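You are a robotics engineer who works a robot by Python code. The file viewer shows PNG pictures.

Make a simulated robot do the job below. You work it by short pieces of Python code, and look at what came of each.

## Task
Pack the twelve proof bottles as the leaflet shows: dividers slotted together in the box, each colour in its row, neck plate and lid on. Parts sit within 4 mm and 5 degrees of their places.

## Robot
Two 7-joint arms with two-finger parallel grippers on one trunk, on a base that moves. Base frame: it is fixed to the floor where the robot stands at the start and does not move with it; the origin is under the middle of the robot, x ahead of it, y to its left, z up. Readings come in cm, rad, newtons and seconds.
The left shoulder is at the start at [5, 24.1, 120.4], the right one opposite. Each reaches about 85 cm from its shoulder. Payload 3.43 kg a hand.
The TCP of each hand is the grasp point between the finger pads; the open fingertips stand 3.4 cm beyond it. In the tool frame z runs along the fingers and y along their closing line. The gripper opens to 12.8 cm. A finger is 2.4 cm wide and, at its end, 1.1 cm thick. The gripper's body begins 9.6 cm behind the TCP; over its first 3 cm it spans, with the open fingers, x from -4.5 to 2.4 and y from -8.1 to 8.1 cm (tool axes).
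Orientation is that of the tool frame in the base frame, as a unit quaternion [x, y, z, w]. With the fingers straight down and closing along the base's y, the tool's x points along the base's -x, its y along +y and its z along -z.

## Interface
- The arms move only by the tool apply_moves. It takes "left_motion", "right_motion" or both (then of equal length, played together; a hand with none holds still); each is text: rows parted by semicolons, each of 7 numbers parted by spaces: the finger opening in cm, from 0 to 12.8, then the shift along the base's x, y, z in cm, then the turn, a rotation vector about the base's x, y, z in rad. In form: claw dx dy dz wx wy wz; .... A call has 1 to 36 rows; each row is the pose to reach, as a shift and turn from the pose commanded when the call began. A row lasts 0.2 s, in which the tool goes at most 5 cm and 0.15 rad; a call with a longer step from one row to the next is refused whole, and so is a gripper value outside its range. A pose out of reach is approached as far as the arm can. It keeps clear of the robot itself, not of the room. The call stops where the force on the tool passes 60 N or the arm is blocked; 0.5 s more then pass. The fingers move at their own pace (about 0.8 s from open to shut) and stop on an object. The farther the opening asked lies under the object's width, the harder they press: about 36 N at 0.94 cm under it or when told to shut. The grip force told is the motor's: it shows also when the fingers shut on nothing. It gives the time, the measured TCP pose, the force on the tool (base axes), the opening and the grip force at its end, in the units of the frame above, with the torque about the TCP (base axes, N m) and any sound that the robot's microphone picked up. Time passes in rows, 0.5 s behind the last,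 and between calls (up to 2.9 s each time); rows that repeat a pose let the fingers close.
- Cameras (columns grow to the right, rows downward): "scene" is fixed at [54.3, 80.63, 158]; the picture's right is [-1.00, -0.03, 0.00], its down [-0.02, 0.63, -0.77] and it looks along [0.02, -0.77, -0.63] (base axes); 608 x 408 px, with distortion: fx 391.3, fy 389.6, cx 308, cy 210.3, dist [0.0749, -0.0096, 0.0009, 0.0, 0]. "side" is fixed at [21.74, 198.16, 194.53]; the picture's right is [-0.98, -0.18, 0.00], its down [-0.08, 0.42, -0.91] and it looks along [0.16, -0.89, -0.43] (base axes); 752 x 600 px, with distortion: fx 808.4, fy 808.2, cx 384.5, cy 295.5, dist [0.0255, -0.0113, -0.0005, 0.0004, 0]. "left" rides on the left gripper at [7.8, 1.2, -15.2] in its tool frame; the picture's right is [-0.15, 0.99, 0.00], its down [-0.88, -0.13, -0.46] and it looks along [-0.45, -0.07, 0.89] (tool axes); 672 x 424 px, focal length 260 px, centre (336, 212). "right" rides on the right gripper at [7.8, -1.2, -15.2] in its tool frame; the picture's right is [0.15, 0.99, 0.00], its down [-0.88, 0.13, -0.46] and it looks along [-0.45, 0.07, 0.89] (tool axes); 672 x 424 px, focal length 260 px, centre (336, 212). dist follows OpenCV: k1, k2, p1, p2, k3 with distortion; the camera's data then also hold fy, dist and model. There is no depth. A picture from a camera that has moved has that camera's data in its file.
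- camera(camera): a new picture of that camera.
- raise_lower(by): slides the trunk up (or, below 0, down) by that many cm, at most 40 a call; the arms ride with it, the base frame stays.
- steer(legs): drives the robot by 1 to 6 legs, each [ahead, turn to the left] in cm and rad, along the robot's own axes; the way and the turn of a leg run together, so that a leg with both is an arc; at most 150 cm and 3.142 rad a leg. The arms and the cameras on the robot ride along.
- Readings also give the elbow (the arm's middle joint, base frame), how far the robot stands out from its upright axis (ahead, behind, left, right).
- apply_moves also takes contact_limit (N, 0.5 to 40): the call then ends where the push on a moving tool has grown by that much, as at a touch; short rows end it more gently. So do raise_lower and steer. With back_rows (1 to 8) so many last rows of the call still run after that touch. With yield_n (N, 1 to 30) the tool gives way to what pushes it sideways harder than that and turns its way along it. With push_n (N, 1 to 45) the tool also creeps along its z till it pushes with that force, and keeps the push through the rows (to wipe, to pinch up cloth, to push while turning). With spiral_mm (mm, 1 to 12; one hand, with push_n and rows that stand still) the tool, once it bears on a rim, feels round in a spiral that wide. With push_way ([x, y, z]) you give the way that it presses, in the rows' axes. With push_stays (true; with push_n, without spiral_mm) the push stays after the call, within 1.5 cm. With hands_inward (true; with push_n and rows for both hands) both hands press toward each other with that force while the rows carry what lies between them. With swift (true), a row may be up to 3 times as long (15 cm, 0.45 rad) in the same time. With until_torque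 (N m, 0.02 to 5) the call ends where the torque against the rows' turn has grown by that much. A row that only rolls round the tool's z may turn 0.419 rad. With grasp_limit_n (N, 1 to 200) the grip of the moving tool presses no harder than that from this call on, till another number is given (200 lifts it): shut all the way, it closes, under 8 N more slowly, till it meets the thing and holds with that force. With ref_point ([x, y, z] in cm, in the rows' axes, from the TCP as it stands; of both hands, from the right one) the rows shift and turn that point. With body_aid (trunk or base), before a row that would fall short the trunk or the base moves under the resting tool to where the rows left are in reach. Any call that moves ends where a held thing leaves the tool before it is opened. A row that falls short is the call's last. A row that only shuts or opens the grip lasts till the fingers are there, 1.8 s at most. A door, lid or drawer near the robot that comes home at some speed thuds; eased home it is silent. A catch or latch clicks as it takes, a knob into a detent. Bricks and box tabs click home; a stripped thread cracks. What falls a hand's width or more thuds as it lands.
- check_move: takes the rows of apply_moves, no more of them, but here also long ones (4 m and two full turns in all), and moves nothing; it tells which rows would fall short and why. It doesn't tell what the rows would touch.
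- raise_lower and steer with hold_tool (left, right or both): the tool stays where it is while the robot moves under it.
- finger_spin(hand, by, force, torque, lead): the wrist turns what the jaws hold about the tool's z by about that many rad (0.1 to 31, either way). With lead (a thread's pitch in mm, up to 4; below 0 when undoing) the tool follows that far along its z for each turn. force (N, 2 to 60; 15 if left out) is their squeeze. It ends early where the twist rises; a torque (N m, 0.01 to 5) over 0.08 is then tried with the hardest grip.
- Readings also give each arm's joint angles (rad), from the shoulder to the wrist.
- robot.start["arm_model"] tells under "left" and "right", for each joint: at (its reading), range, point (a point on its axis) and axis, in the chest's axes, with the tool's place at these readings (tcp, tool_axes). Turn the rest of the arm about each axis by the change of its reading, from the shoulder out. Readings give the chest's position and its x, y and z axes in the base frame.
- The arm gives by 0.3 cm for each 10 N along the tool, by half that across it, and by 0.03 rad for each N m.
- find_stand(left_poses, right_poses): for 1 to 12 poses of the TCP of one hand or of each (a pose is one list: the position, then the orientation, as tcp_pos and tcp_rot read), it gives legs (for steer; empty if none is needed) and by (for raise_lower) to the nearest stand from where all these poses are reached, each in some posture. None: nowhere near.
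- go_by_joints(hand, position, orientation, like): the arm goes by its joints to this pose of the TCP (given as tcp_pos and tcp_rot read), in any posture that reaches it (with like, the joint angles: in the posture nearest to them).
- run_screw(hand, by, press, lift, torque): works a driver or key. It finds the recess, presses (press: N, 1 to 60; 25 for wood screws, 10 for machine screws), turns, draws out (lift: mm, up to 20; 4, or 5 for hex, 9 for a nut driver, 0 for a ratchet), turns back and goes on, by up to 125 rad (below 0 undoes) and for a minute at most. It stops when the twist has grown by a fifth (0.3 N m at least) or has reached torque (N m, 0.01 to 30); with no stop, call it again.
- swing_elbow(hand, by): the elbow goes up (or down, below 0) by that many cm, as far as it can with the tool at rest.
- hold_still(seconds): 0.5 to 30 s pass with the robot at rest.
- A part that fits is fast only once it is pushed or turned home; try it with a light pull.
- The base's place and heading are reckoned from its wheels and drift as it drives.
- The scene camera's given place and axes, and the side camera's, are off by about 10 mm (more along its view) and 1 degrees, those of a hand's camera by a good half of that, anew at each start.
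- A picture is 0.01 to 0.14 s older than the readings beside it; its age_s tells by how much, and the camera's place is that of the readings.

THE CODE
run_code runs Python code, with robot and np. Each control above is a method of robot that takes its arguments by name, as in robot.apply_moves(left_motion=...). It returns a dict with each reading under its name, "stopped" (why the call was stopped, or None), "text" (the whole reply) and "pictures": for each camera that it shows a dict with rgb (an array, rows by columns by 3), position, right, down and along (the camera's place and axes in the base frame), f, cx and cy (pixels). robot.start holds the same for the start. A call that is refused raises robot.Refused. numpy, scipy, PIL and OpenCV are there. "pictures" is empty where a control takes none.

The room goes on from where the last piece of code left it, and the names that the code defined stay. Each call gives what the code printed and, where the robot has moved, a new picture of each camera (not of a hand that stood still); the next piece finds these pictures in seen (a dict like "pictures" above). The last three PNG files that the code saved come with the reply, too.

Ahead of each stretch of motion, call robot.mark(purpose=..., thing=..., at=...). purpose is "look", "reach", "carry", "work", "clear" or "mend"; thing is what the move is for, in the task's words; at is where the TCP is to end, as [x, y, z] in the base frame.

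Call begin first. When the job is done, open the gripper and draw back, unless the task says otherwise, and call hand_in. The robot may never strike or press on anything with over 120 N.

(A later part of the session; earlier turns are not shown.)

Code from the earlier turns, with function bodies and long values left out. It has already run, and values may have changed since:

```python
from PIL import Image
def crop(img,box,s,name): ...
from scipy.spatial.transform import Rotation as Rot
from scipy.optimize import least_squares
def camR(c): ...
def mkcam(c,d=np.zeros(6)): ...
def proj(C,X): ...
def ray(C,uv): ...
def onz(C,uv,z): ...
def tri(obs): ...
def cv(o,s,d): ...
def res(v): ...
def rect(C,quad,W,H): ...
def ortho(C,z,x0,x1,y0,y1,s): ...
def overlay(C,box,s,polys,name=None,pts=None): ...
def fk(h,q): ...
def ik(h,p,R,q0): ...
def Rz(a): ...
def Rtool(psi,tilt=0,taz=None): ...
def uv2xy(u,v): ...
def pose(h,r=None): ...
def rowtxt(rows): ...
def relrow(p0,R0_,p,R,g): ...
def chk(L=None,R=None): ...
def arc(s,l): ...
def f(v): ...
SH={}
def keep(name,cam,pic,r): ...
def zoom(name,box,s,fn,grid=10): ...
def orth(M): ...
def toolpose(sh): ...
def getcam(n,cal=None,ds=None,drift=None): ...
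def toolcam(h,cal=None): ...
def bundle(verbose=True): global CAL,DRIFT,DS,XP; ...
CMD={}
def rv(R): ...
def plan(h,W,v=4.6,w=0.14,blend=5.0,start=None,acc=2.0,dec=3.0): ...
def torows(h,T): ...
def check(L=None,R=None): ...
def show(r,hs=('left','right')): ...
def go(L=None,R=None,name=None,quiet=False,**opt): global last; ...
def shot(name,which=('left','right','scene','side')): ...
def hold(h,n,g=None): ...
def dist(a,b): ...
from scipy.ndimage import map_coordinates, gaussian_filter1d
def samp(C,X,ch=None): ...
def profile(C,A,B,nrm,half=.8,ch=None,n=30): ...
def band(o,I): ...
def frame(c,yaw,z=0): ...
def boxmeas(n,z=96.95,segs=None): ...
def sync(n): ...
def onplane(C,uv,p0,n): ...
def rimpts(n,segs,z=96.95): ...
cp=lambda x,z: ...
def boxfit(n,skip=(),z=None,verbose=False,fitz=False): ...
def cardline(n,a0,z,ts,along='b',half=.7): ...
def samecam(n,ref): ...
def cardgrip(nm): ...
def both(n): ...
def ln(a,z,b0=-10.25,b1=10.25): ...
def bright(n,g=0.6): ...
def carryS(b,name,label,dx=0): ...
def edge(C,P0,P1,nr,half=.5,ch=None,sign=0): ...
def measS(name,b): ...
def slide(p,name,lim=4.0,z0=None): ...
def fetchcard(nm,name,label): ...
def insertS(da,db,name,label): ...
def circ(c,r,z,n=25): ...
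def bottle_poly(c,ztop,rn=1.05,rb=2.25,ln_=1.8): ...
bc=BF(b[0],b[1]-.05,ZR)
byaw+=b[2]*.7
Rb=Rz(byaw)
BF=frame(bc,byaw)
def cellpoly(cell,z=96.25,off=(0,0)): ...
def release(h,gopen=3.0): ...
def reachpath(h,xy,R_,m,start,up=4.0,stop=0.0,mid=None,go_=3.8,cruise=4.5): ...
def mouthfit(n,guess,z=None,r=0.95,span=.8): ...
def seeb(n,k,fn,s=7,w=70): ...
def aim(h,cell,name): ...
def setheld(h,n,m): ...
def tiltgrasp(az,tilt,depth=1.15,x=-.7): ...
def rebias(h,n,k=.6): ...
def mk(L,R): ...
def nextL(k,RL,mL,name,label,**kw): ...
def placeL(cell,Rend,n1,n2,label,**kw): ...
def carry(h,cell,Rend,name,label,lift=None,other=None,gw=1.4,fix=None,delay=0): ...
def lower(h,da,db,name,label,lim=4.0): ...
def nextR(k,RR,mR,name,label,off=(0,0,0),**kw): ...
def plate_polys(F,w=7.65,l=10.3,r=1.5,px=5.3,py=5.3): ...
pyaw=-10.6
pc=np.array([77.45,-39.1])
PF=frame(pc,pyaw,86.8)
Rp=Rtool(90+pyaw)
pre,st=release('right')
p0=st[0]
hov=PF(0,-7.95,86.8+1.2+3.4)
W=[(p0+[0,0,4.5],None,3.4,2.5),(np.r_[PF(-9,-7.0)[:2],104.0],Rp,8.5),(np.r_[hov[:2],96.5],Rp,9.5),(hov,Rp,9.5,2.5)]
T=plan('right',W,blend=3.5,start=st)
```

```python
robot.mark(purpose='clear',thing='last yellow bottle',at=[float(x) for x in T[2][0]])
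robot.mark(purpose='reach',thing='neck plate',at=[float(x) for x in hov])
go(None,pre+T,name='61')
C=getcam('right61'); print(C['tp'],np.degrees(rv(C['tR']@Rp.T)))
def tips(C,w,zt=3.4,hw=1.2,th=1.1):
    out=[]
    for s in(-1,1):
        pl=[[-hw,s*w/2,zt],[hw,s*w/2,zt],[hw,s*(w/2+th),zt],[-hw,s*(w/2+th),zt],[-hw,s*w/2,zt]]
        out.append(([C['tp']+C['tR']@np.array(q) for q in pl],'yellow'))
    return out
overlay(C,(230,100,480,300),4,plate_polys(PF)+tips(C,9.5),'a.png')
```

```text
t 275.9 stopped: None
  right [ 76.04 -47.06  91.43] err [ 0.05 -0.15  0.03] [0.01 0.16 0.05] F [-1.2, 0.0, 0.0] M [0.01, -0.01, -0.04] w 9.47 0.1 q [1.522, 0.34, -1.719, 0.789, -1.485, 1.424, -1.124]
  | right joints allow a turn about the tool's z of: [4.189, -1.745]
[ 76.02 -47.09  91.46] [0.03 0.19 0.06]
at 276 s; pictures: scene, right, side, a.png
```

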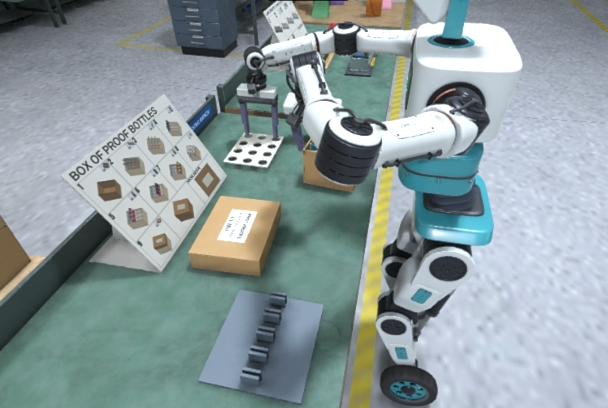

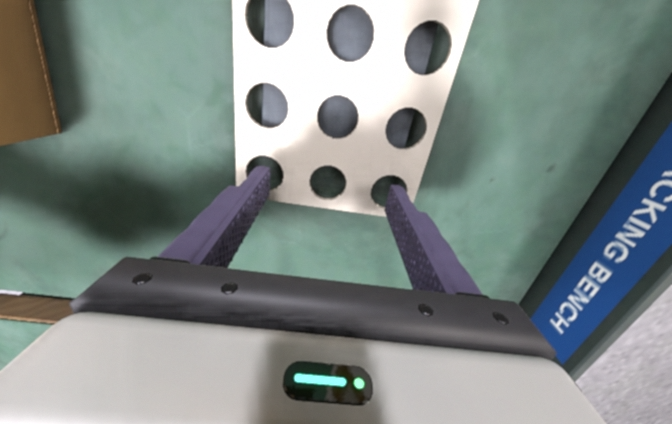

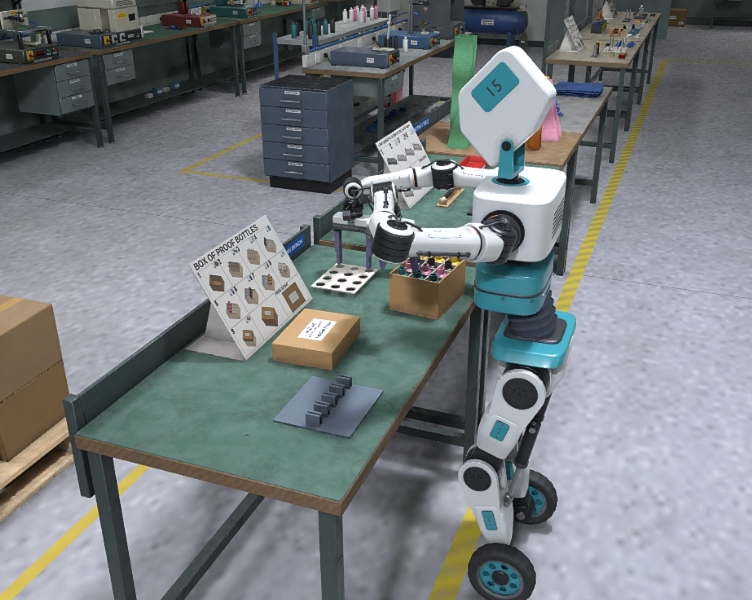

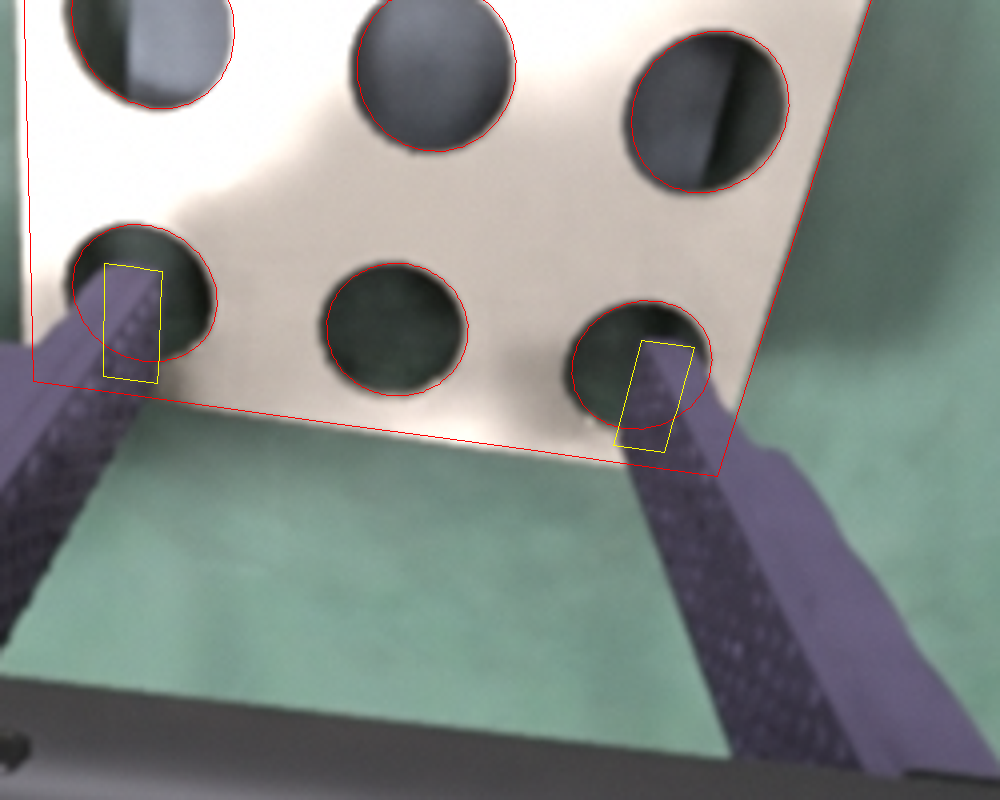

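```python
HOLES=[(i*5.3,j*5.3) for i in(-1,0,1) for j in(-1.5,-.5,.5,1.5)]
def platepts(C,c,Rm,holes=HOLES,excl=None,edges=True,half=.45,r=1.5):
    """edge points (pixels) of plate top face for pose c,Rm; returns list (kind,param,uv)"""
    out=[]; ex,ey=Rm[:,0],Rm[:,1]; cam=Rm.T@(C['p']-c)
    def find(X,nr):
        o=np.arange(-half,half+1e-9,.01); tg=np.cross(Rm[:,2],nr)
        Q=X+nr*o[None,:,None]+tg*np.array([-.08,0,.08])[:,None,None]
        uv=proj(C,Q.reshape(-1,3))
        if uv.min()<2 or uv[:,0].max()>670 or uv[:,1].max()>422: return None
        I=samp(C,Q).mean(0); g=gaussian_filter1d(I,3,order=1); k=np.argmax(g)
        if k<4 or k>len(o)-5 or I[-10:].mean()-I[:10].mean()<35: return None
        return proj(C,X+nr*o[k])[0]
    for (ha,hb) in holes:
        for t in np.linspace(0,2*np.pi,24,endpoint=False):
            n=np.array([np.cos(t),np.sin(t),0]); q=np.array([ha,hb,0])+r*n
            if excl and excl(q): continue
            uv=find(c+Rm@q,Rm@n)
            if uv is not None: out.append(('h',(ha,hb,(cam-q)@n/cam[2]),uv))
    if edges:
        for s in(-1,1):
            for t in np.arange(-9.5,9.6,1.):
                q=np.array([s*7.65,t,0]); n=np.array([-s,0,0.])
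                if excl and excl(q): continue
                uv=find(c+Rm@q,Rm@n)
                if uv is not None: out.append(('a',(s,(cam-q)@n/cam[2]),uv))
            for t in np.arange(-7,7.1,1.):
                q=np.array([t,s*10.3,0]); n=np.array([0,-s,0.])
                if excl and excl(q): continue
                uv=find(c+Rm@q,Rm@n)
                if uv is not None: out.append(('b',(s,(cam-q)@n/cam[2]),uv))
    return out
def platefit(n,c,Rm,prior=(1,1,.3,.02,.02,.05),it=2,vis=-.05,**kw):
    C=getcam(n); c=np.array(c,float)
    for _ in range(it):
        pts=[p for p in platepts(C,c,Rm,**kw) if p[1][-1]>vis]
        D_=ray(C,np.array([p[2] for p in pts]))
        def res(v):
            R2=Rm@Rot.from_rotvec(v[3:6]).as_matrix(); c2=c+Rm@v[:3]
            o=R2.T@(C['p']-c2); d=D_@R2; X=o+d*(-o[2]/d[:,2])[:,None]; e=[]
            for (k,pa,_),x in zip(pts,X):
                e.append(np.hypot(x[0]-pa[0],x[1]-pa[1])-1.5-v[6] if k=='h' else pa[0]*x[0]-7.65-v[7] if k=='a' else pa[0]*x[1]-10.3-v[8])
            return np.r_[np.array(e)/.03,v[:6]/np.array(prior),v[6:]/np.array([.04,.04,.04])]
        s=least_squares(res,np.zeros(9),loss='cauchy'); v=s.x
        c=c+Rm@v[:3]; Rm=Rm@Rot.from_rotvec(v[3:6]).as_matrix()
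    r=res(np.r_[v[:6],v[6:]]*1)
    print(n,'n',len(pts),'rms',np.median(np.abs(s.fun[:len(pts)]))*.03,'dims',v[6:])
    return c,Rm
def pl3(c,Rm): return lambda a,b,z=0: c+Rm@np.array([a,b,z])
ex_=lambda q: q[1]<-7.2 and abs(q[0])>4.0 and not (abs(q[0])<4.5)
for prior in [(1,1,.001,.0001,.0001,.05),(1,1,.3,.0001,.0001,.05),(1,1,.3,.02,.02,.05)]:
  for vis in(-.05,-9):
    c_,Rm_=platefit('right61',np.r_[pc,86.8],Rz(pyaw),prior=prior,excl=ex_,vis=vis)
    C=getcam('right61')
    print(c_,np.degrees(rv(Rm_@Rz(pyaw).T)),'TCP in plate',Rm_.T@(C['tp']+C['tR'][:,2]*3.4-c_))
overlay(C,(200,0,500,250),3.5,plate_polys(pl3(c_,Rm_))+tips(C,9.5),'a.png')
```

```text
right61 n 133 rms 0.009224718767680933 dims [0.04 0.04 0.04]
[ 77.35 -39.14  86.8 ] [-0.    0.   -0.21] TCP in plate [ 0.17 -8.06  1.26]
right61 n 215 rms 0.01266426415859137 dims [0.04 0.04 0.05]
[ 77.35 -39.12  86.8 ] [-0.    0.   -0.21] TCP in plate [ 0.17 -8.07  1.26]
right61 n 133 rms 0.0058821426819429395 dims [0.05 0.03 0.02]
[ 77.35 -39.13  86.84] [-0.    0.   -0.21] TCP in plate [ 0.17 -8.06  1.22]
right61 n 215 rms 0.012798166795736865 dims [0.04 0.04 0.05]
[ 77.35 -39.12  86.81] [-0.   -0.   -0.21] TCP in plate [ 0.17 -8.07  1.25]
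right61 n 133 rms 0.005238114747495533 dims [0.04 0.04 0.  ]
[ 77.35 -39.13  86.81] [-0.41  0.18 -0.24] TCP in plate [ 0.17 -8.07  1.19]
right61 n 215 rms 0.012981866055754333 dims [0.04 0.04 0.05]
[ 77.35 -39.12  86.81] [-0.01 -0.02 -0.21] TCP in plate [ 0.17 -8.07  1.25]
at 276 s; pictures: a.png
```

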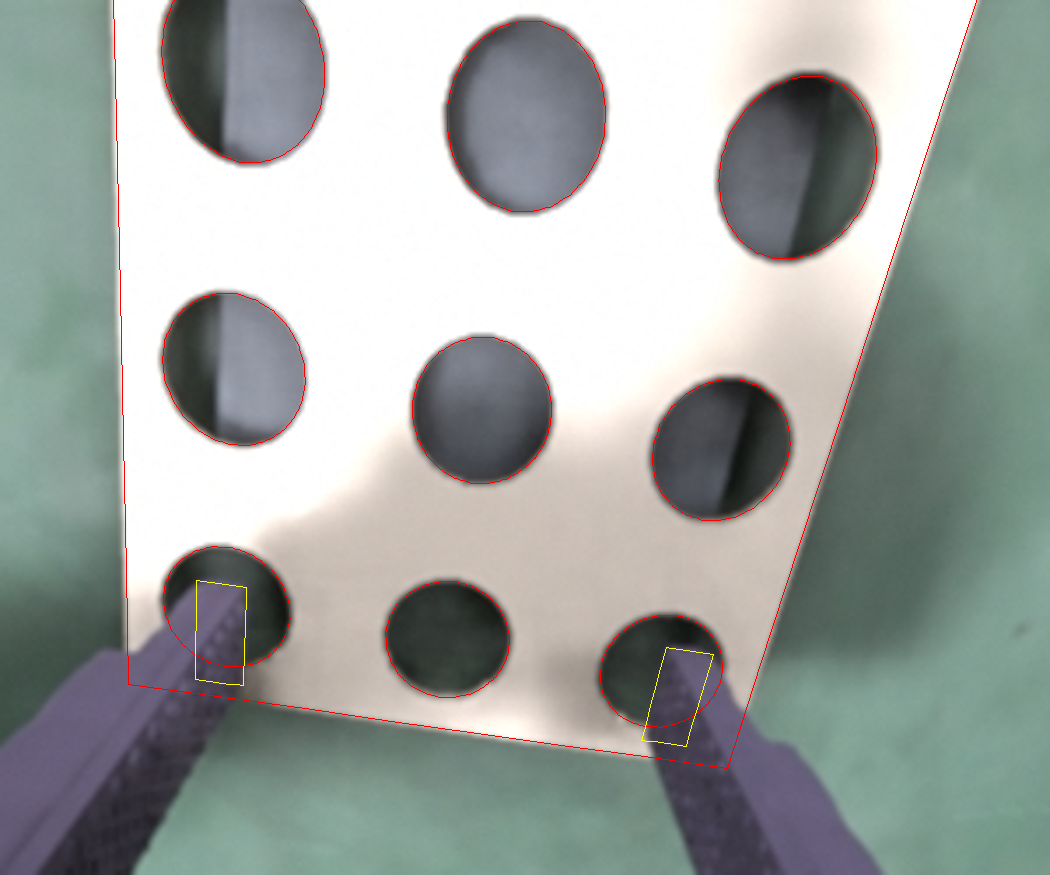

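```python
p,R_,g=CMD['right']
pyaw=-10.81
tgt=p+Rz(pyaw)@[-.17,.11,-1.0]
Rp2=Rz(-.2)@R_
robot.mark(purpose='reach',thing='neck plate',at=[float(tgt[0]),float(tgt[1]),float(tgt[2]-.8)])
go(None,[(tgt+[0,0,.5],Rp2,9.5),(tgt,Rp2,9.5)],name='62')
def tipinplate(n,c,Rm,**kw):
    c_,Rm_=platefit(n,c,Rm,**kw); C=getcam(n)
    print('plate',c_,np.degrees(rv(Rm_)),'tips in plate',Rm_.T@(C['tp']+C['tR'][:,2]*3.4-c_),'tool rel',np.degrees(rv(Rm_.T@C['tR']@Rtool(90).T)))
    return c_,Rm_,C
c_,Rm_,C=tipinplate('right62',c_,Rm_,prior=(1,1,.3,.003,.003,.05),excl=ex_,vis=-9)
overlay(C,(235,140,425,240),6,plate_polys(pl3(c_,Rm_),r=1.54)+tips(C,9.5),'a.png')
```

```text
t 276.8 stopped: None
  right [ 75.89 -46.84  90.26] err [ 0.05 -0.07 -0.14] [-0.07  0.09  0.25] F [-0.1, 0.5, -0.2] M [0.01, 0.01, 0.01] w 9.47 0.1 q [1.504, 0.339, -1.723, 0.792, -1.491, 1.405, -1.119]
  | right joints allow a turn about the tool's z of: [4.014, -1.745]
right62 n 215 rms 0.011960194752301829 dims [0.04 0.03 0.02]
plate [ 77.4  -39.12  86.79] [ -0.14  -0.   -10.79] tips in plate [-0.01 -7.89  0.11] tool rel [0.19 0.16 0.26]
at 277 s; pictures: scene, right, side, a.png
```

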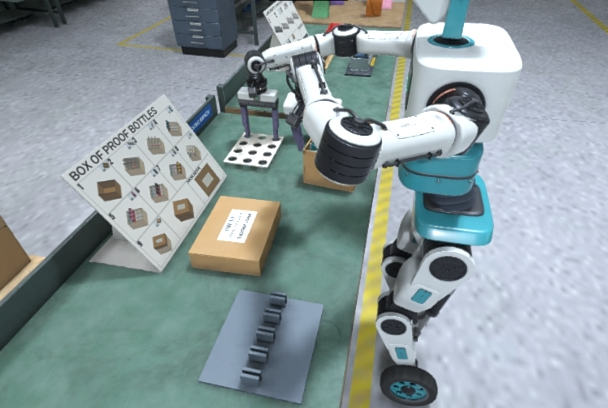

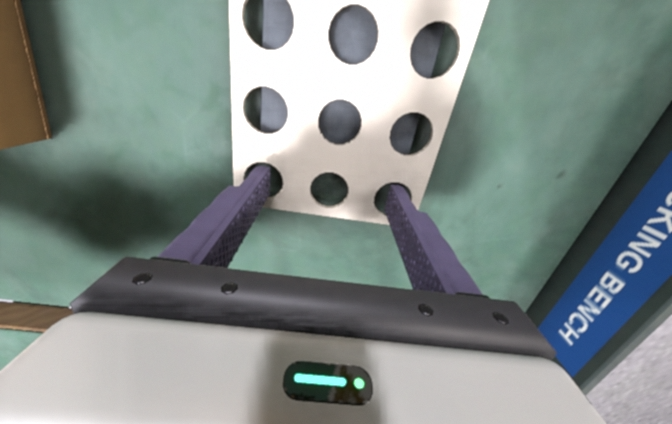

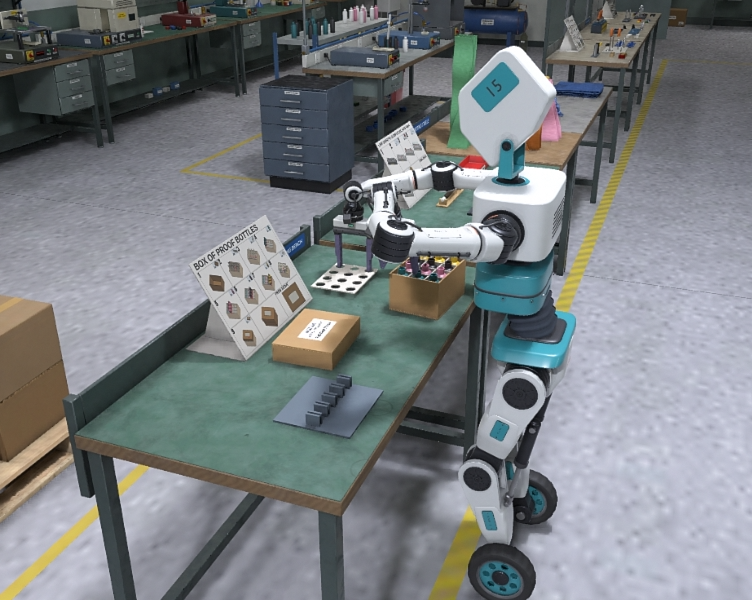

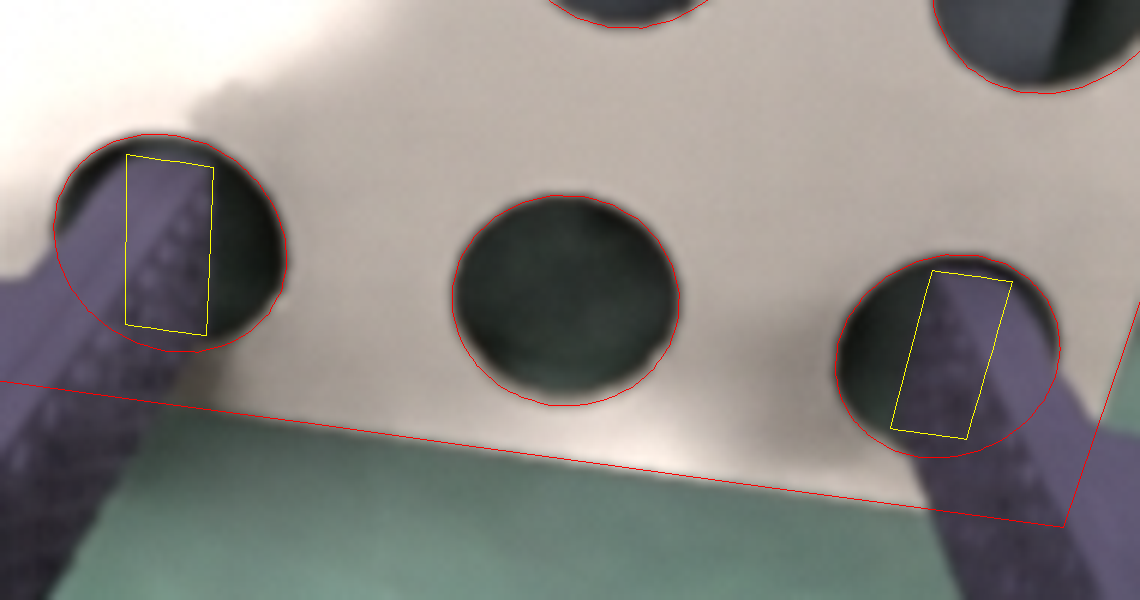

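```python
p,R_,g=CMD['right']
tgt=p+Rz(pyaw)@[0,-.04,-.66]
go(None,[(p+(tgt-p)*.5,R_,9.5),(tgt,R_,9.5),(tgt,R_,9.5),(tgt,R_,9.0),(tgt,R_,8.5),(tgt,R_,8.0),(tgt,R_,8.0)],name='63')
c_,Rm_,C=tipinplate('right63',c_,Rm_,prior=(1,1,.3,.02,.02,.05),excl=ex_,vis=-9)
overlay(C,(235,140,425,240),6,plate_polys(pl3(c_,Rm_),r=1.54)+tips(C,8.7),'a.png')
```

```text
t 279.6 stopped: None
  right [ 75.84 -46.79  89.65] err [ 0.01  0.02 -0.09] [ 0.12  0.4  -0.16] F [0.2, -0.6, 0.0] M [0.0, -0.03, 0.0] w 7.98 0.0 q [1.494, 0.333, -1.723, 0.78, -1.492, 1.398, -1.115]
  | right joints allow a turn about the tool's z of: [4.014, -1.745]
right63 n 210 rms 0.009250397406699085 dims [0.04 0.05 0.04]
plate [ 77.35 -39.06  86.78] [  0.03   0.1  -10.79] tips in plate [-0.02 -7.86 -0.48] tool rel [ 0.1   0.24 -0.16]
at 280 s; pictures: scene, right, side, a.png
```

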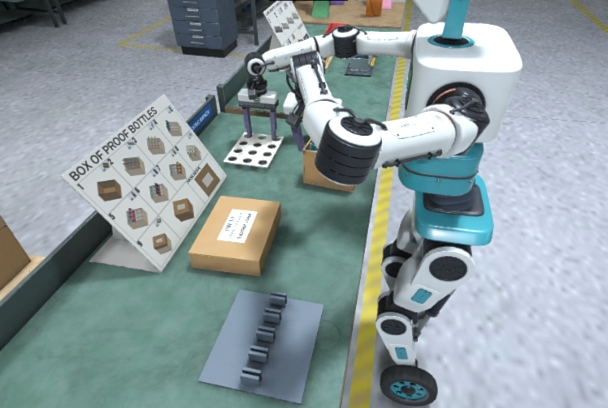

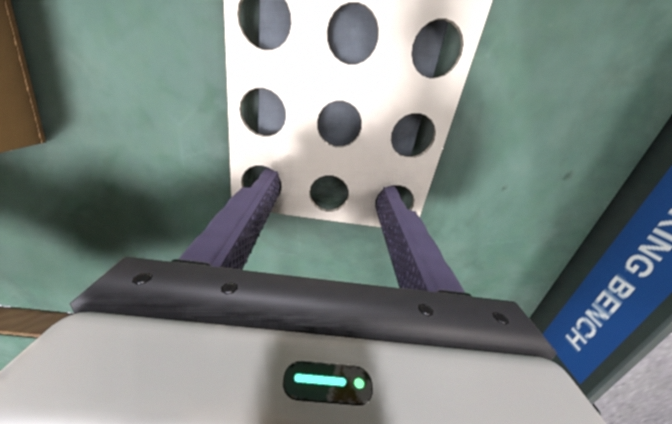

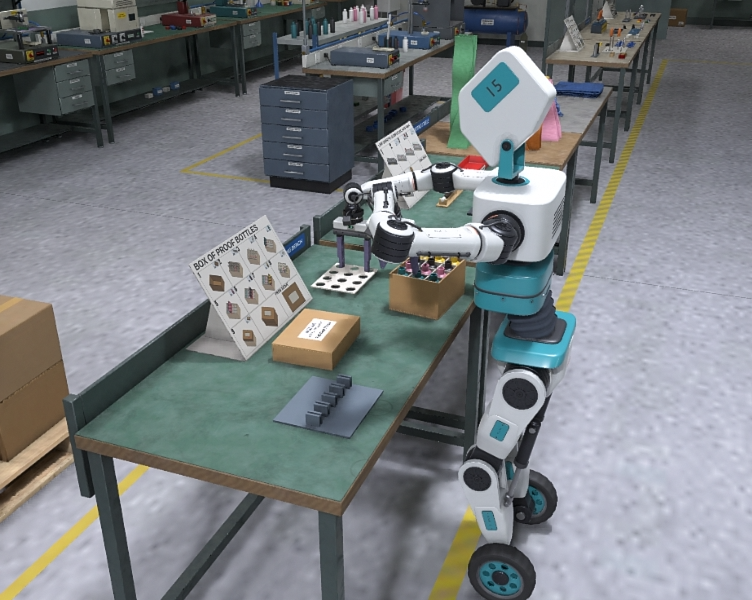

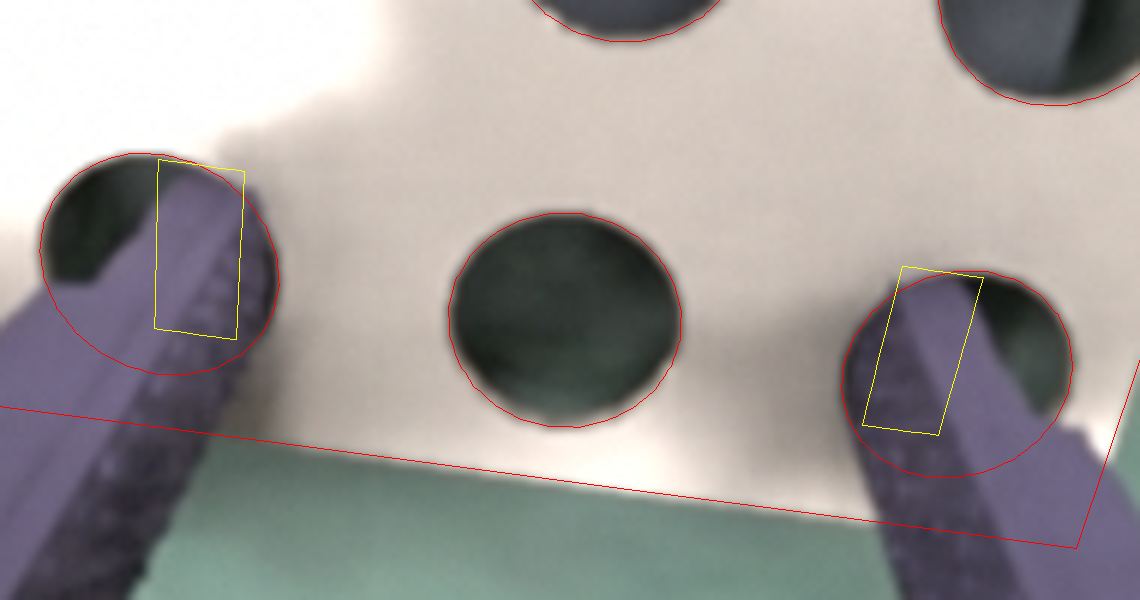

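```python
p,R_,g=CMD['right']
go(None,[(p,R_,7.4),(p,R_,6.9),(p,R_,6.9)],name='64')
c_,Rm_,C=tipinplate('right64',c_,Rm_,prior=(1,1,.3,.02,.02,.05),excl=ex_,vis=-9)
overlay(C,(235,140,425,240),6,plate_polys(pl3(c_,Rm_),r=1.54)+tips(C,7.5),'a.png')
```

```text
t 280.8 stopped: None
  right [ 75.83 -46.78  89.65] err [-0.    0.03 -0.09] [ 0.12  0.4  -0.16] F [-0.2, 0.3, 0.0] M [0.01, -0.02, 0.03] w 7.3 15.2 q [1.494, 0.333, -1.723, 0.78, -1.492, 1.398, -1.115]
  | right joints allow a turn about the tool's z of: [4.014, -1.745]
right64 n 203 rms 0.007637894078400259 dims [0.04 0.03 0.03]
plate [ 77.35 -39.06  86.79] [ -0.03   0.13 -10.79] tips in plate [-0.02 -7.85 -0.5 ] tool rel [ 0.16  0.23 -0.15]
at 281 s; pictures: scene, right, side, a.png
```

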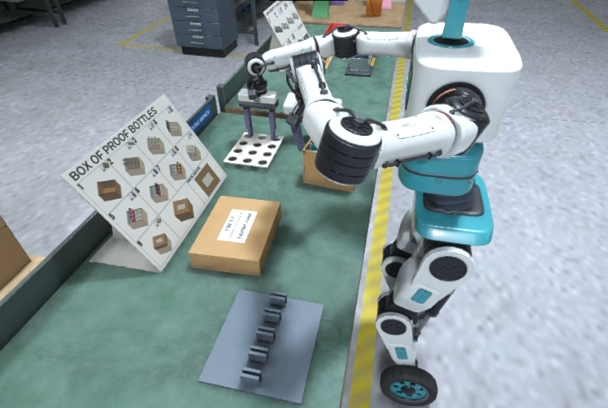

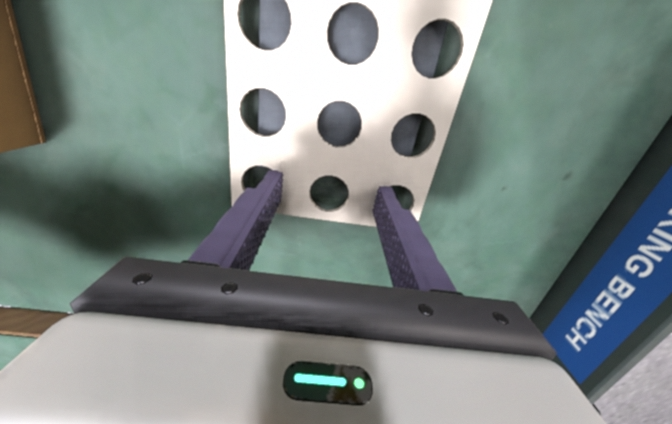

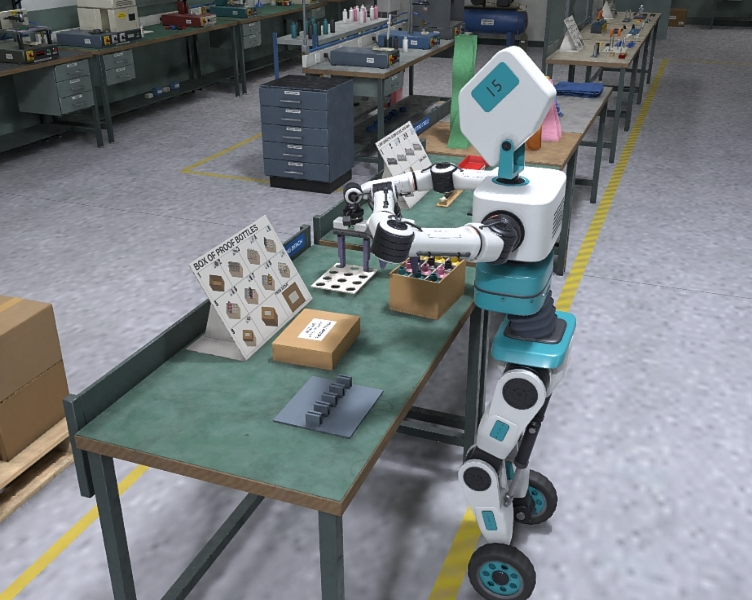

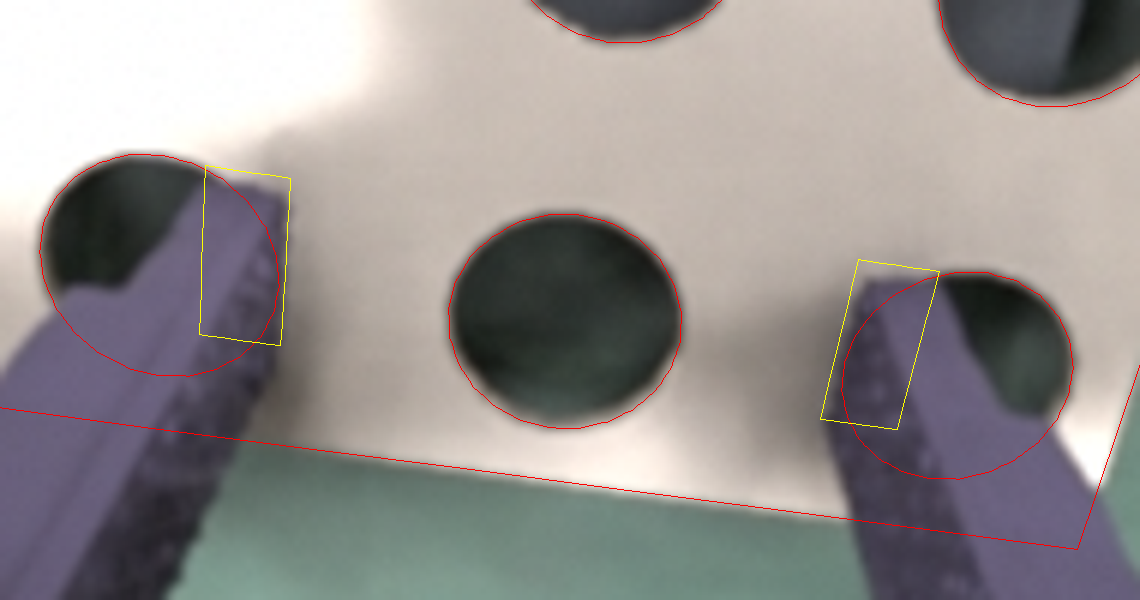

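```python
p,R_,g=CMD['right']
robot.mark(purpose='carry',thing='neck plate',at=[float(x) for x in BF(0,-7.95,101.6)])
T=[(p,R_,6.5),(p,R_,6.5)]+[(p+[0,0,z],R_,6.5) for z in(.3,.9,1.8,2.8,3.4)]
go(None,T,name='65')
C0=getcam('right64'); C=getcam('right65')
HP=(C0['tR'].T@(c_-C0['tp']),C0['tR'].T@Rm_)
c_,Rm_,C=tipinplate('right65',C['tp']+C['tR']@HP[0],C['tR']@HP[1],prior=(1,1,.3,.05,.05,.05),excl=ex_,vis=-9,it=3)
overlay(C,(200,0,500,250),3.5,plate_polys(pl3(c_,Rm_),r=1.54)+tips(C,7.4),'a.png')
```

```text
t 283.1 stopped: None
  right [ 75.74 -46.97  93.02] err [-0.09 -0.16 -0.12] [ 0.12  0.4  -0.23] F [0.2, 0.6, -0.3] M [0.01, 0.0, 0.02] w 7.27 27.8 q [1.55, 0.356, -1.71, 0.824, -1.482, 1.456, -1.098]
  | right joints allow a turn about the tool's z of: [4.014, -1.92]
right65 n 197 rms 0.010240990204705078 dims [0.04 0.04 0.06]
plate [ 77.23 -39.23  90.19] [  0.22   0.22 -10.8 ] tips in plate [-0.02 -7.86 -0.47] tool rel [-0.1   0.09 -0.19]
at 283 s; pictures: scene, right, side, a.png
```

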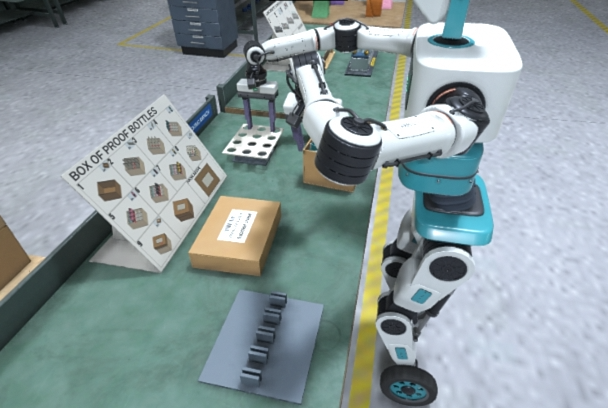

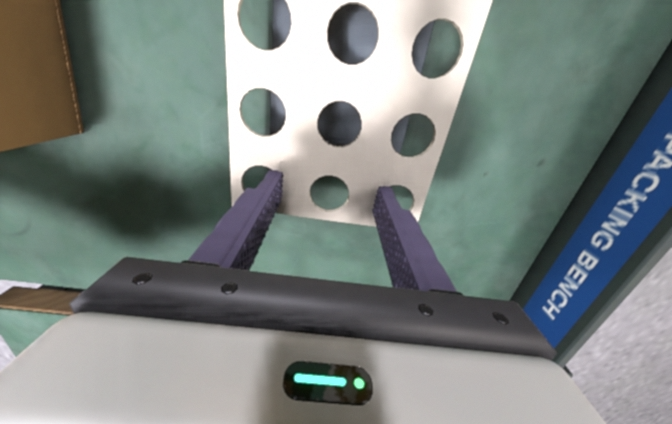

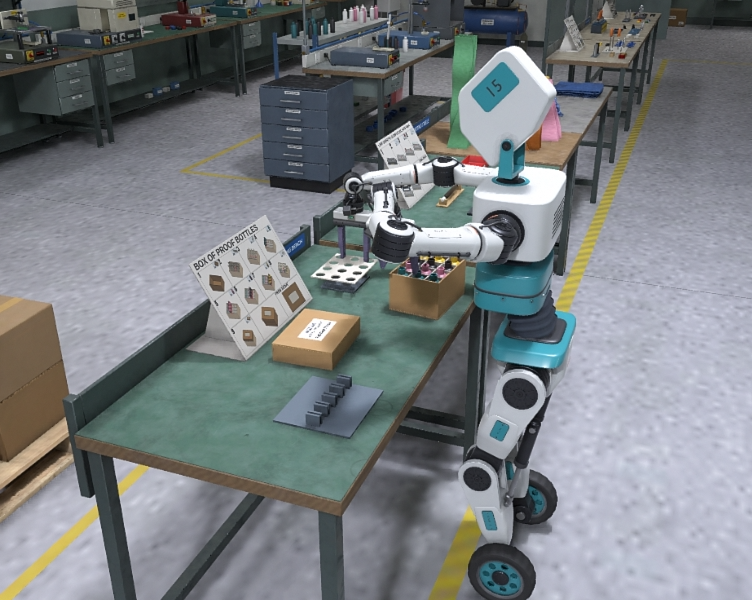

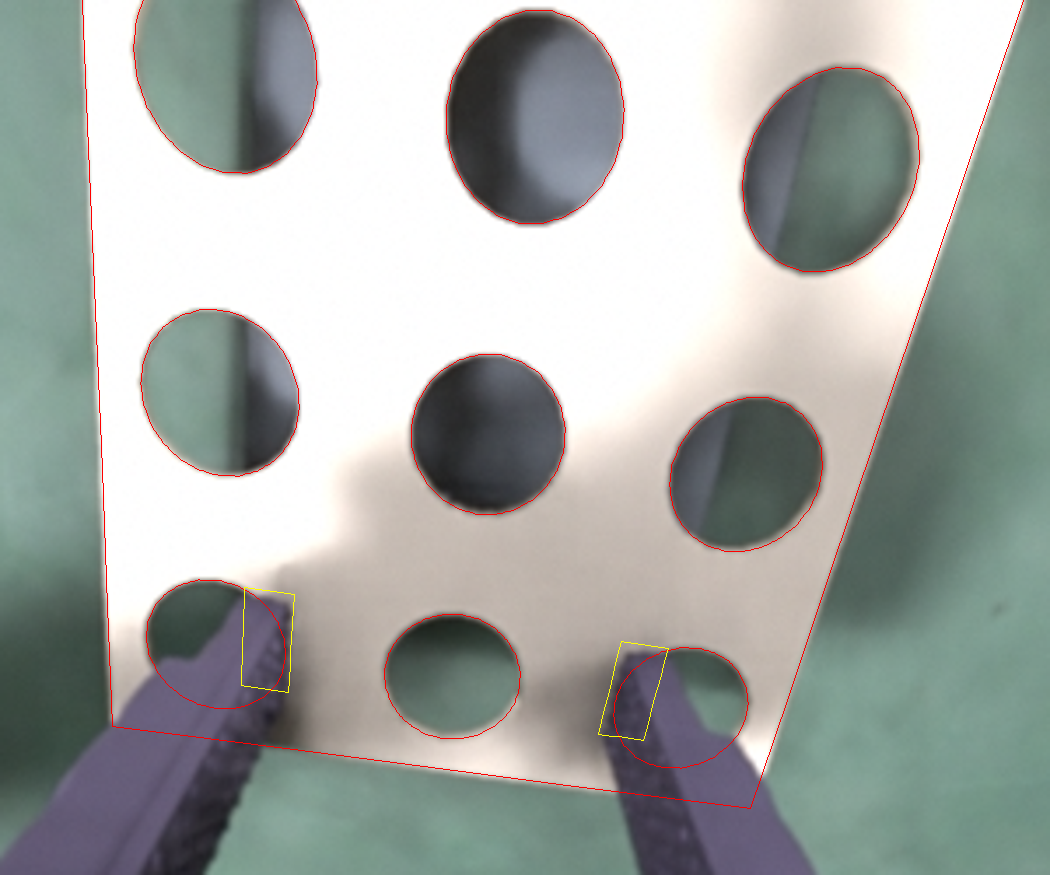

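```python
HP=(C['tR'].T@(c_-C['tp']),C['tR'].T@Rm_)
print(HP[0],np.degrees(rv(HP[1]@Rtool(90))))
for n in ['left65','left61','left60','right60','right59','left50']:
    if n in SH: print(n,boxfit(n), boxfit(n,fitz=True)[0])
Image.fromarray(SH['left65']['pic']['rgb']).resize((1344,848),Image.BICUBIC).save('a.png')
```

```text
[ 7.86 -0.    2.92] [-0.09  0.1  -0.19]
left65 (array([ 0.11, -0.11,  0.17]), {'near': 0, 'far': 8, 'right': 0, 'left': 9}) [ 0.11 -0.1   0.17  0.01]
left61 (array([ 0.11, -0.12,  0.15]), {'near': 0, 'far': 8, 'right': 0, 'left': 9}) [ 0.11 -0.1   0.15  0.01]
left60 (array([ 0.11, -0.12,  0.12]), {'near': 0, 'far': 7, 'right': 0, 'left': 9}) [ 0.1  -0.11  0.12  0.01]
right60 (array([ 0.01, -0.1 ,  0.1 ]), {'near': 8, 'far': 8, 'right': 7, 'left': 0}) [ 0.01 -0.1   0.11  0.  ]
right59 (array([-0.04, -0.08, -0.02]), {'near': 7, 'far': 9, 'right': 7, 'left': 0}) [-0.04 -0.09 -0.07 -0.05]
left50 (array([ 0.06, -0.09,  0.13]), {'near': 1, 'far': 6, 'right': 0, 'left': 9}) [ 0.06 -0.13  0.1  -0.03]
at 283 s; pictures: a.png
```

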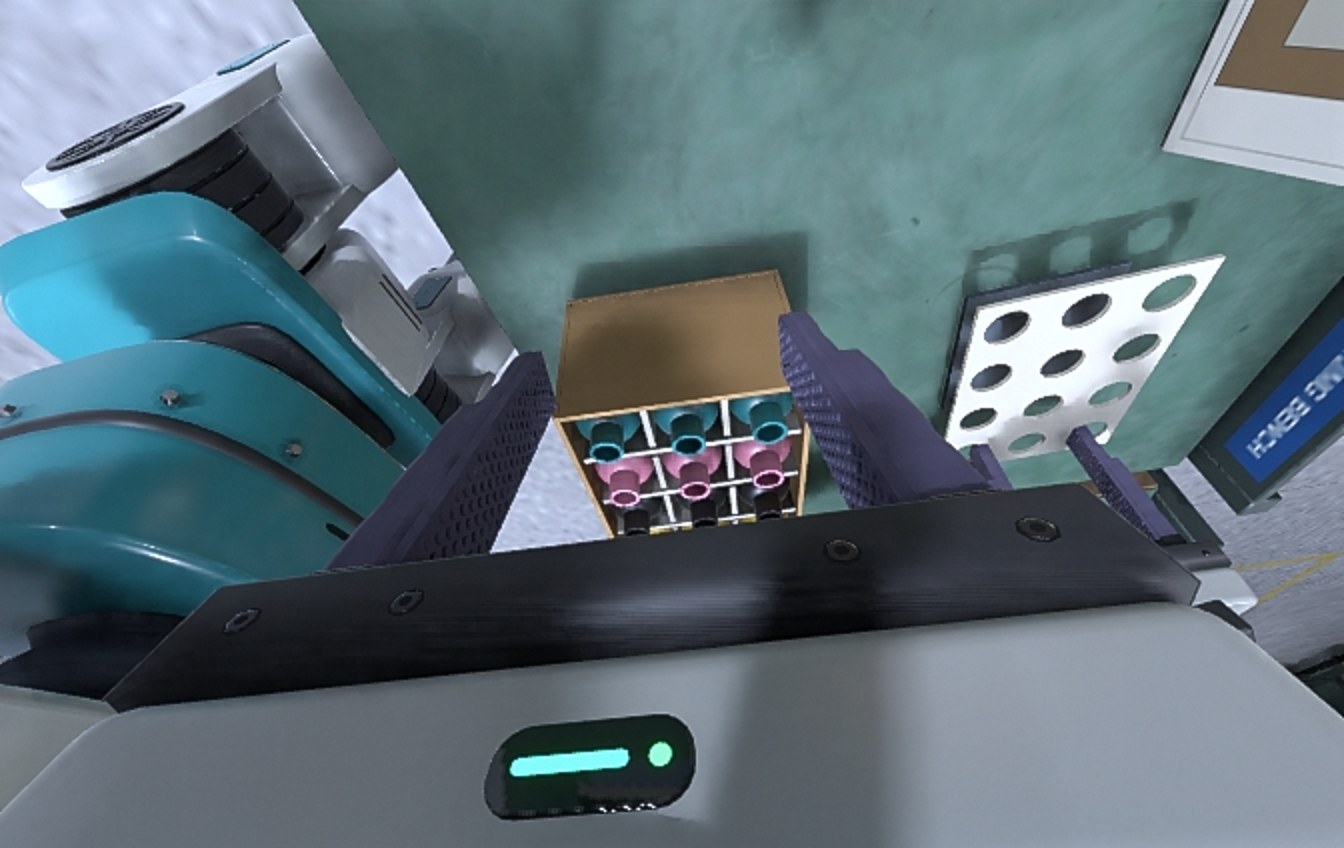

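```python
def inb(X): return Rb.T@(np.r_[X[:2],0]-np.r_[bc[:2],0])
NECK={}
for n,rows in (('right60',(2.65,-2.65,-7.95)),('right59',(7.95,2.65,-2.65,-7.95)),('left65',(7.95,2.65))):
    C=getcam(n); polys=[]
    for b in rows:
        o=[]
        for a in(-5.3,0,5.3):
            m=mouthfit(n,BF(a,b-.1,98.13),98.13,span=.6); q=inb(m)[:2]-[a,b]; o.append(q); polys.append((circ(m,1.1,98.13),'red'))
        print(n,b,np.round(o,2).tolist())
    uv=proj(C,np.array([BF(a,b,97) for a in(-10,10) for b in(-12,12)]))
    box=(int(max(0,uv[:,0].min())),int(max(0,uv[:,1].min())),int(min(672,uv[:,0].max())),int(min(424,uv[:,1].max())))
    overlay(C,box,4 if n!='left65' else 6,polys,n+'.png')
```

```text
right60 2.65 [[0.07, 0.01], [-0.14, -0.18], [-0.17, 0.04]]
right60 -2.65 [[-0.17, -0.3], [0.22, -0.01], [0.02, -0.18]]
right60 -7.95 [[0.08, -0.22], [0.0, -0.39], [-0.09, -0.27]]
right59 7.95 [[-0.54, -0.45], [-0.48, -0.92], [-0.04, -0.72]]
right59 2.65 [[-0.05, -0.07], [-0.19, -0.24], [-0.22, 0.06]]
right59 -2.65 [[-0.25, -0.3], [0.1, -0.07], [-0.01, -0.14]]
right59 -7.95 [[0.06, -0.23], [-0.05, -0.35], [-0.15, 0.48]]
left65 7.95 [[0.08, -0.1], [0.11, -0.38], [-0.01, -0.14]]
left65 2.65 [[0.13, -0.27], [-0.01, -0.35], [-0.04, -0.09]]
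at 283 s; pictures: right60.png, right59.png, left65.png
```

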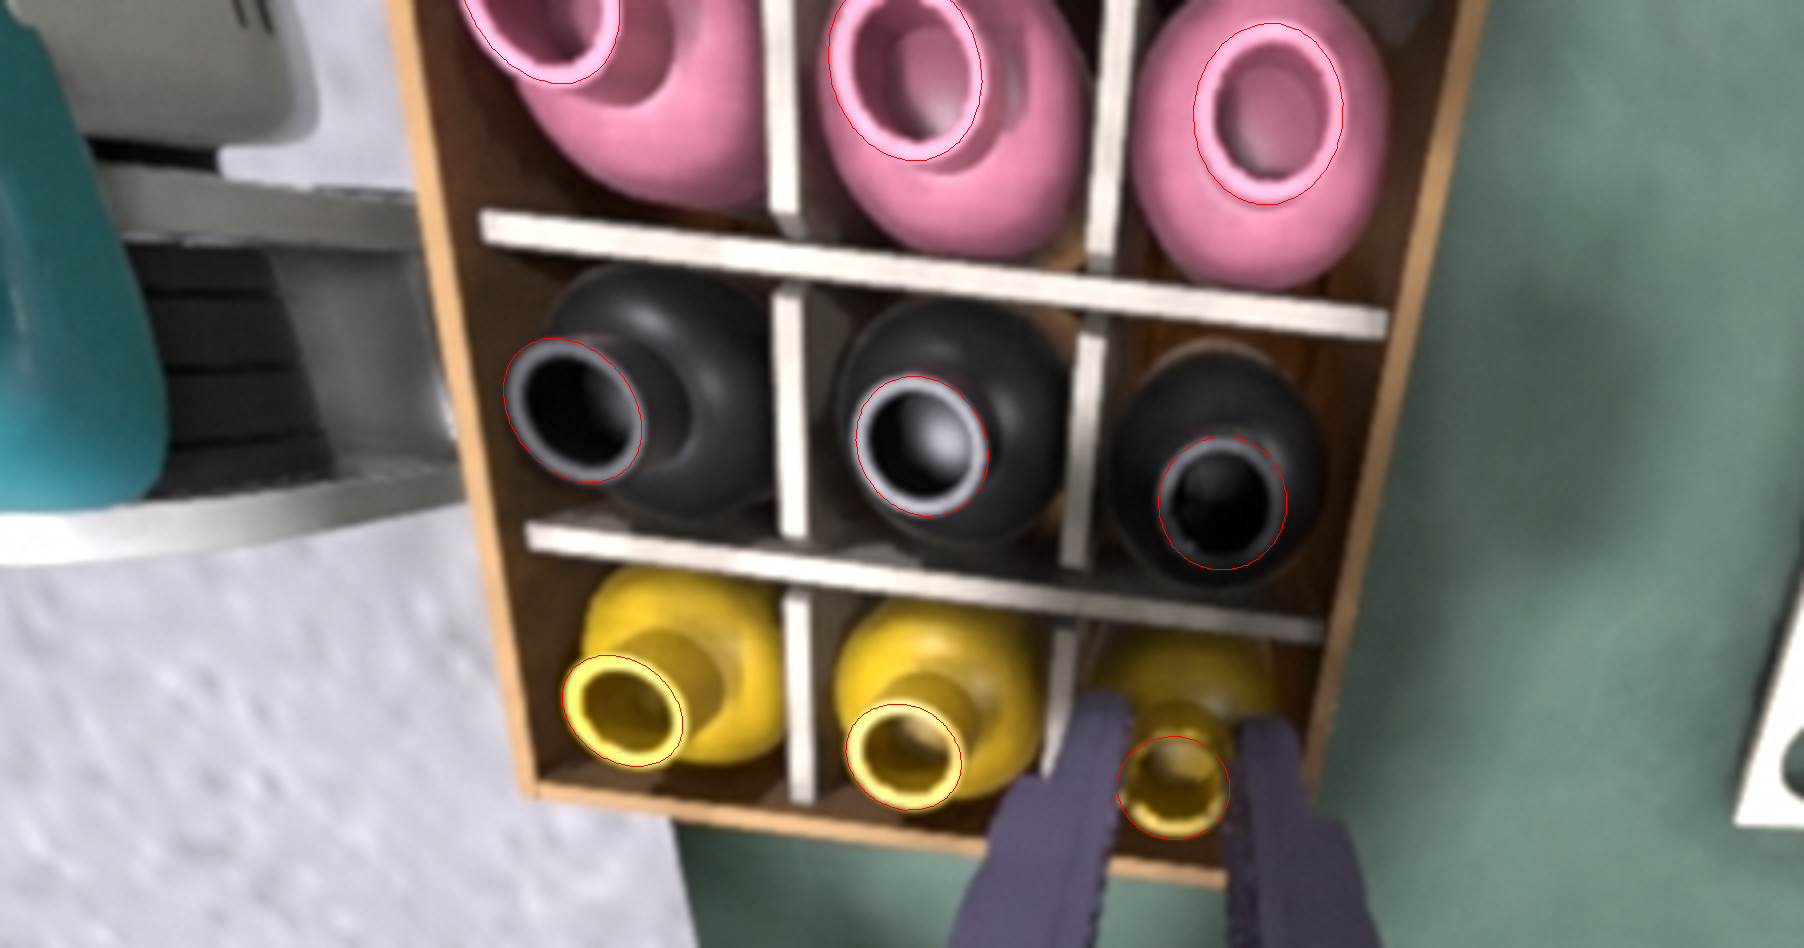

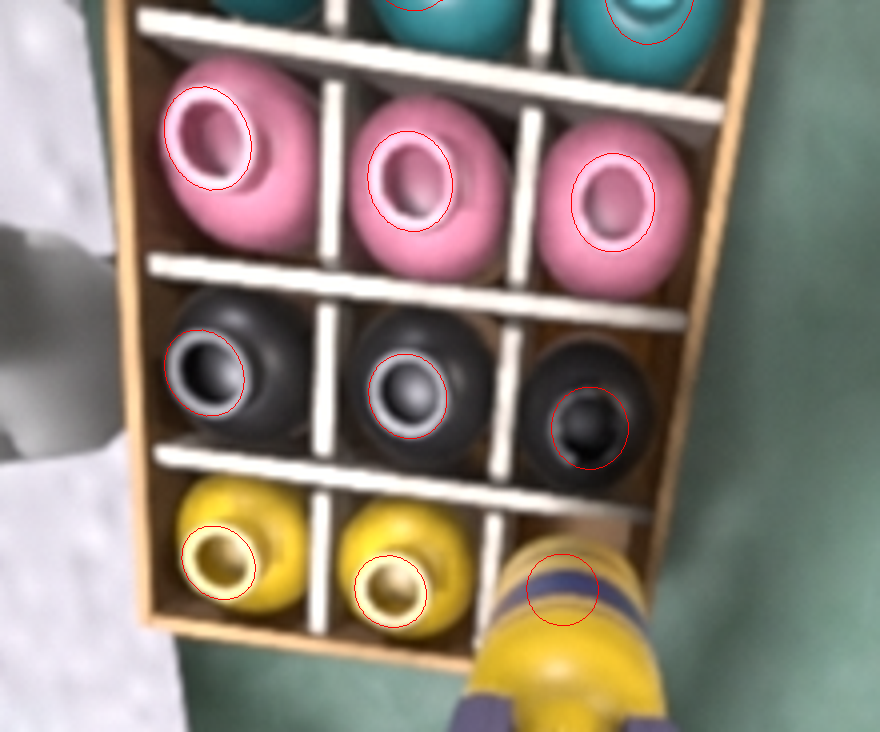

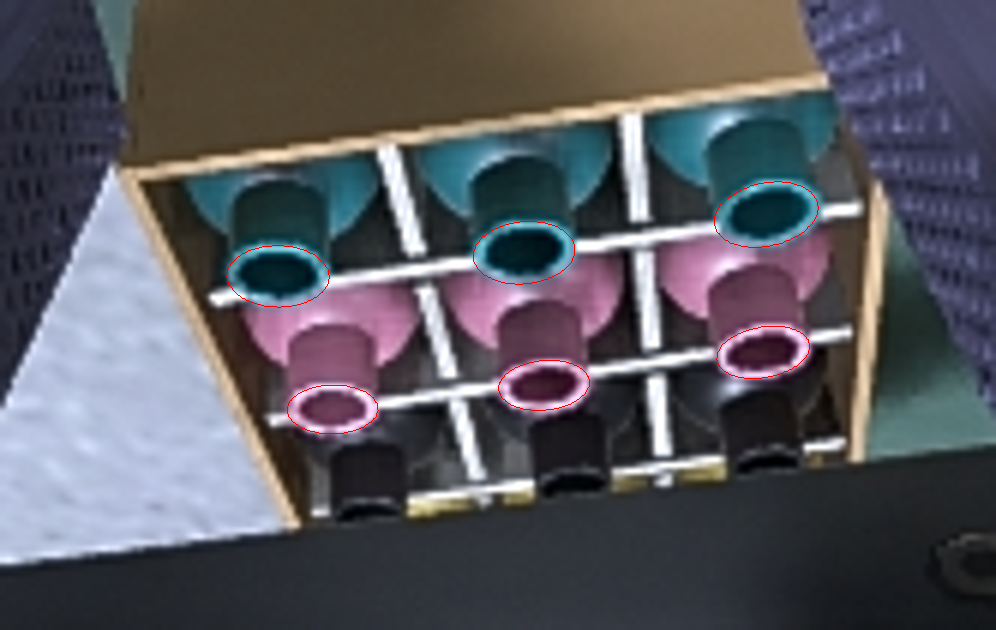

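```python
def Rx(d): return Rot.from_rotvec([np.radians(d),0,0]).as_matrix()
EP=np.array([0,10.35,-.3])
def platetool(a,b,z,th=6.3,dy=0.):
    Rm=Rz(byaw+dy)@Rx(-th); c=BF(a,b,z)-Rm@EP; tR=Rm@HP[1].T
    return c-tR@HP[0],tR
pH,RH=platetool(0.0,10.22,99.0,dy=.08)
p,R_,g=CMD['right']
W=[(np.r_[(p+Rb@[-2,.2,0])[:2],101.5],None,None,3.),(np.r_[BF(19,-8.2)[:2],106.0],RH,None,3.2),(pH+[0,0,1.6],RH,None,3.2),(pH,RH,None,1.2)]
T=plan('right',W,blend=4)
for r in T:
    Rm=r[1]@HP[1]; c=r[0]+r[1]@HP[0]; e=c+Rm@np.array([-7.7,10.35,-.3]); print(np.round(r[0],1),'near-far corner',np.round(inb(e)[:2],1),round(e[2],1))
print(check(None,T))
```

```text
[ 75.7 -46.7  93.8] near-far corner [21.   8.6] 90.6
[ 75.2 -46.6  96. ] near-far corner [20.5  8.7] 92.8
[ 74.5 -46.3  98.8] near-far corner [19.7  8.7] 95.6
[ 73.1 -45.8 101.3] near-far corner [18.3  8.8] 98.0
[ 70.7 -44.9 103.1] near-far corner [16.4  9.1] 99.2
[ 68.  -44.1 104.4] near-far corner [14.1  9.3] 99.9
[ 65.2 -43.1 105.4] near-far corner [11.7  9.5] 100.3
[ 62.3 -42.1 105.9] near-far corner [8.8 9.6] 100.7
[ 59.4 -41.1 105.9] near-far corner [5.7 9.7] 100.7
[ 56.4 -40.1 105.9] near-far corner [2.6 9.8] 100.7
[ 53.5 -39.1 105.9] near-far corner [-0.5 10. ] 100.7
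[ 50.5 -38.1 105.9] near-far corner [-3.6 10.1] 100.6
[ 47.6 -37.1 105.8] near-far corner [-6.8 10.2] 100.6
[ 46.7 -36.8 105. ] near-far corner [-7.7 10.2] 99.8
[ 46.7 -36.8 104.4] near-far corner [-7.7 10.2] 99.2
[ 46.7 -36.8 104.2] near-far corner [-7.7 10.2] 99.0
every row is in reach
at 283 s; pictures: scene, side
```

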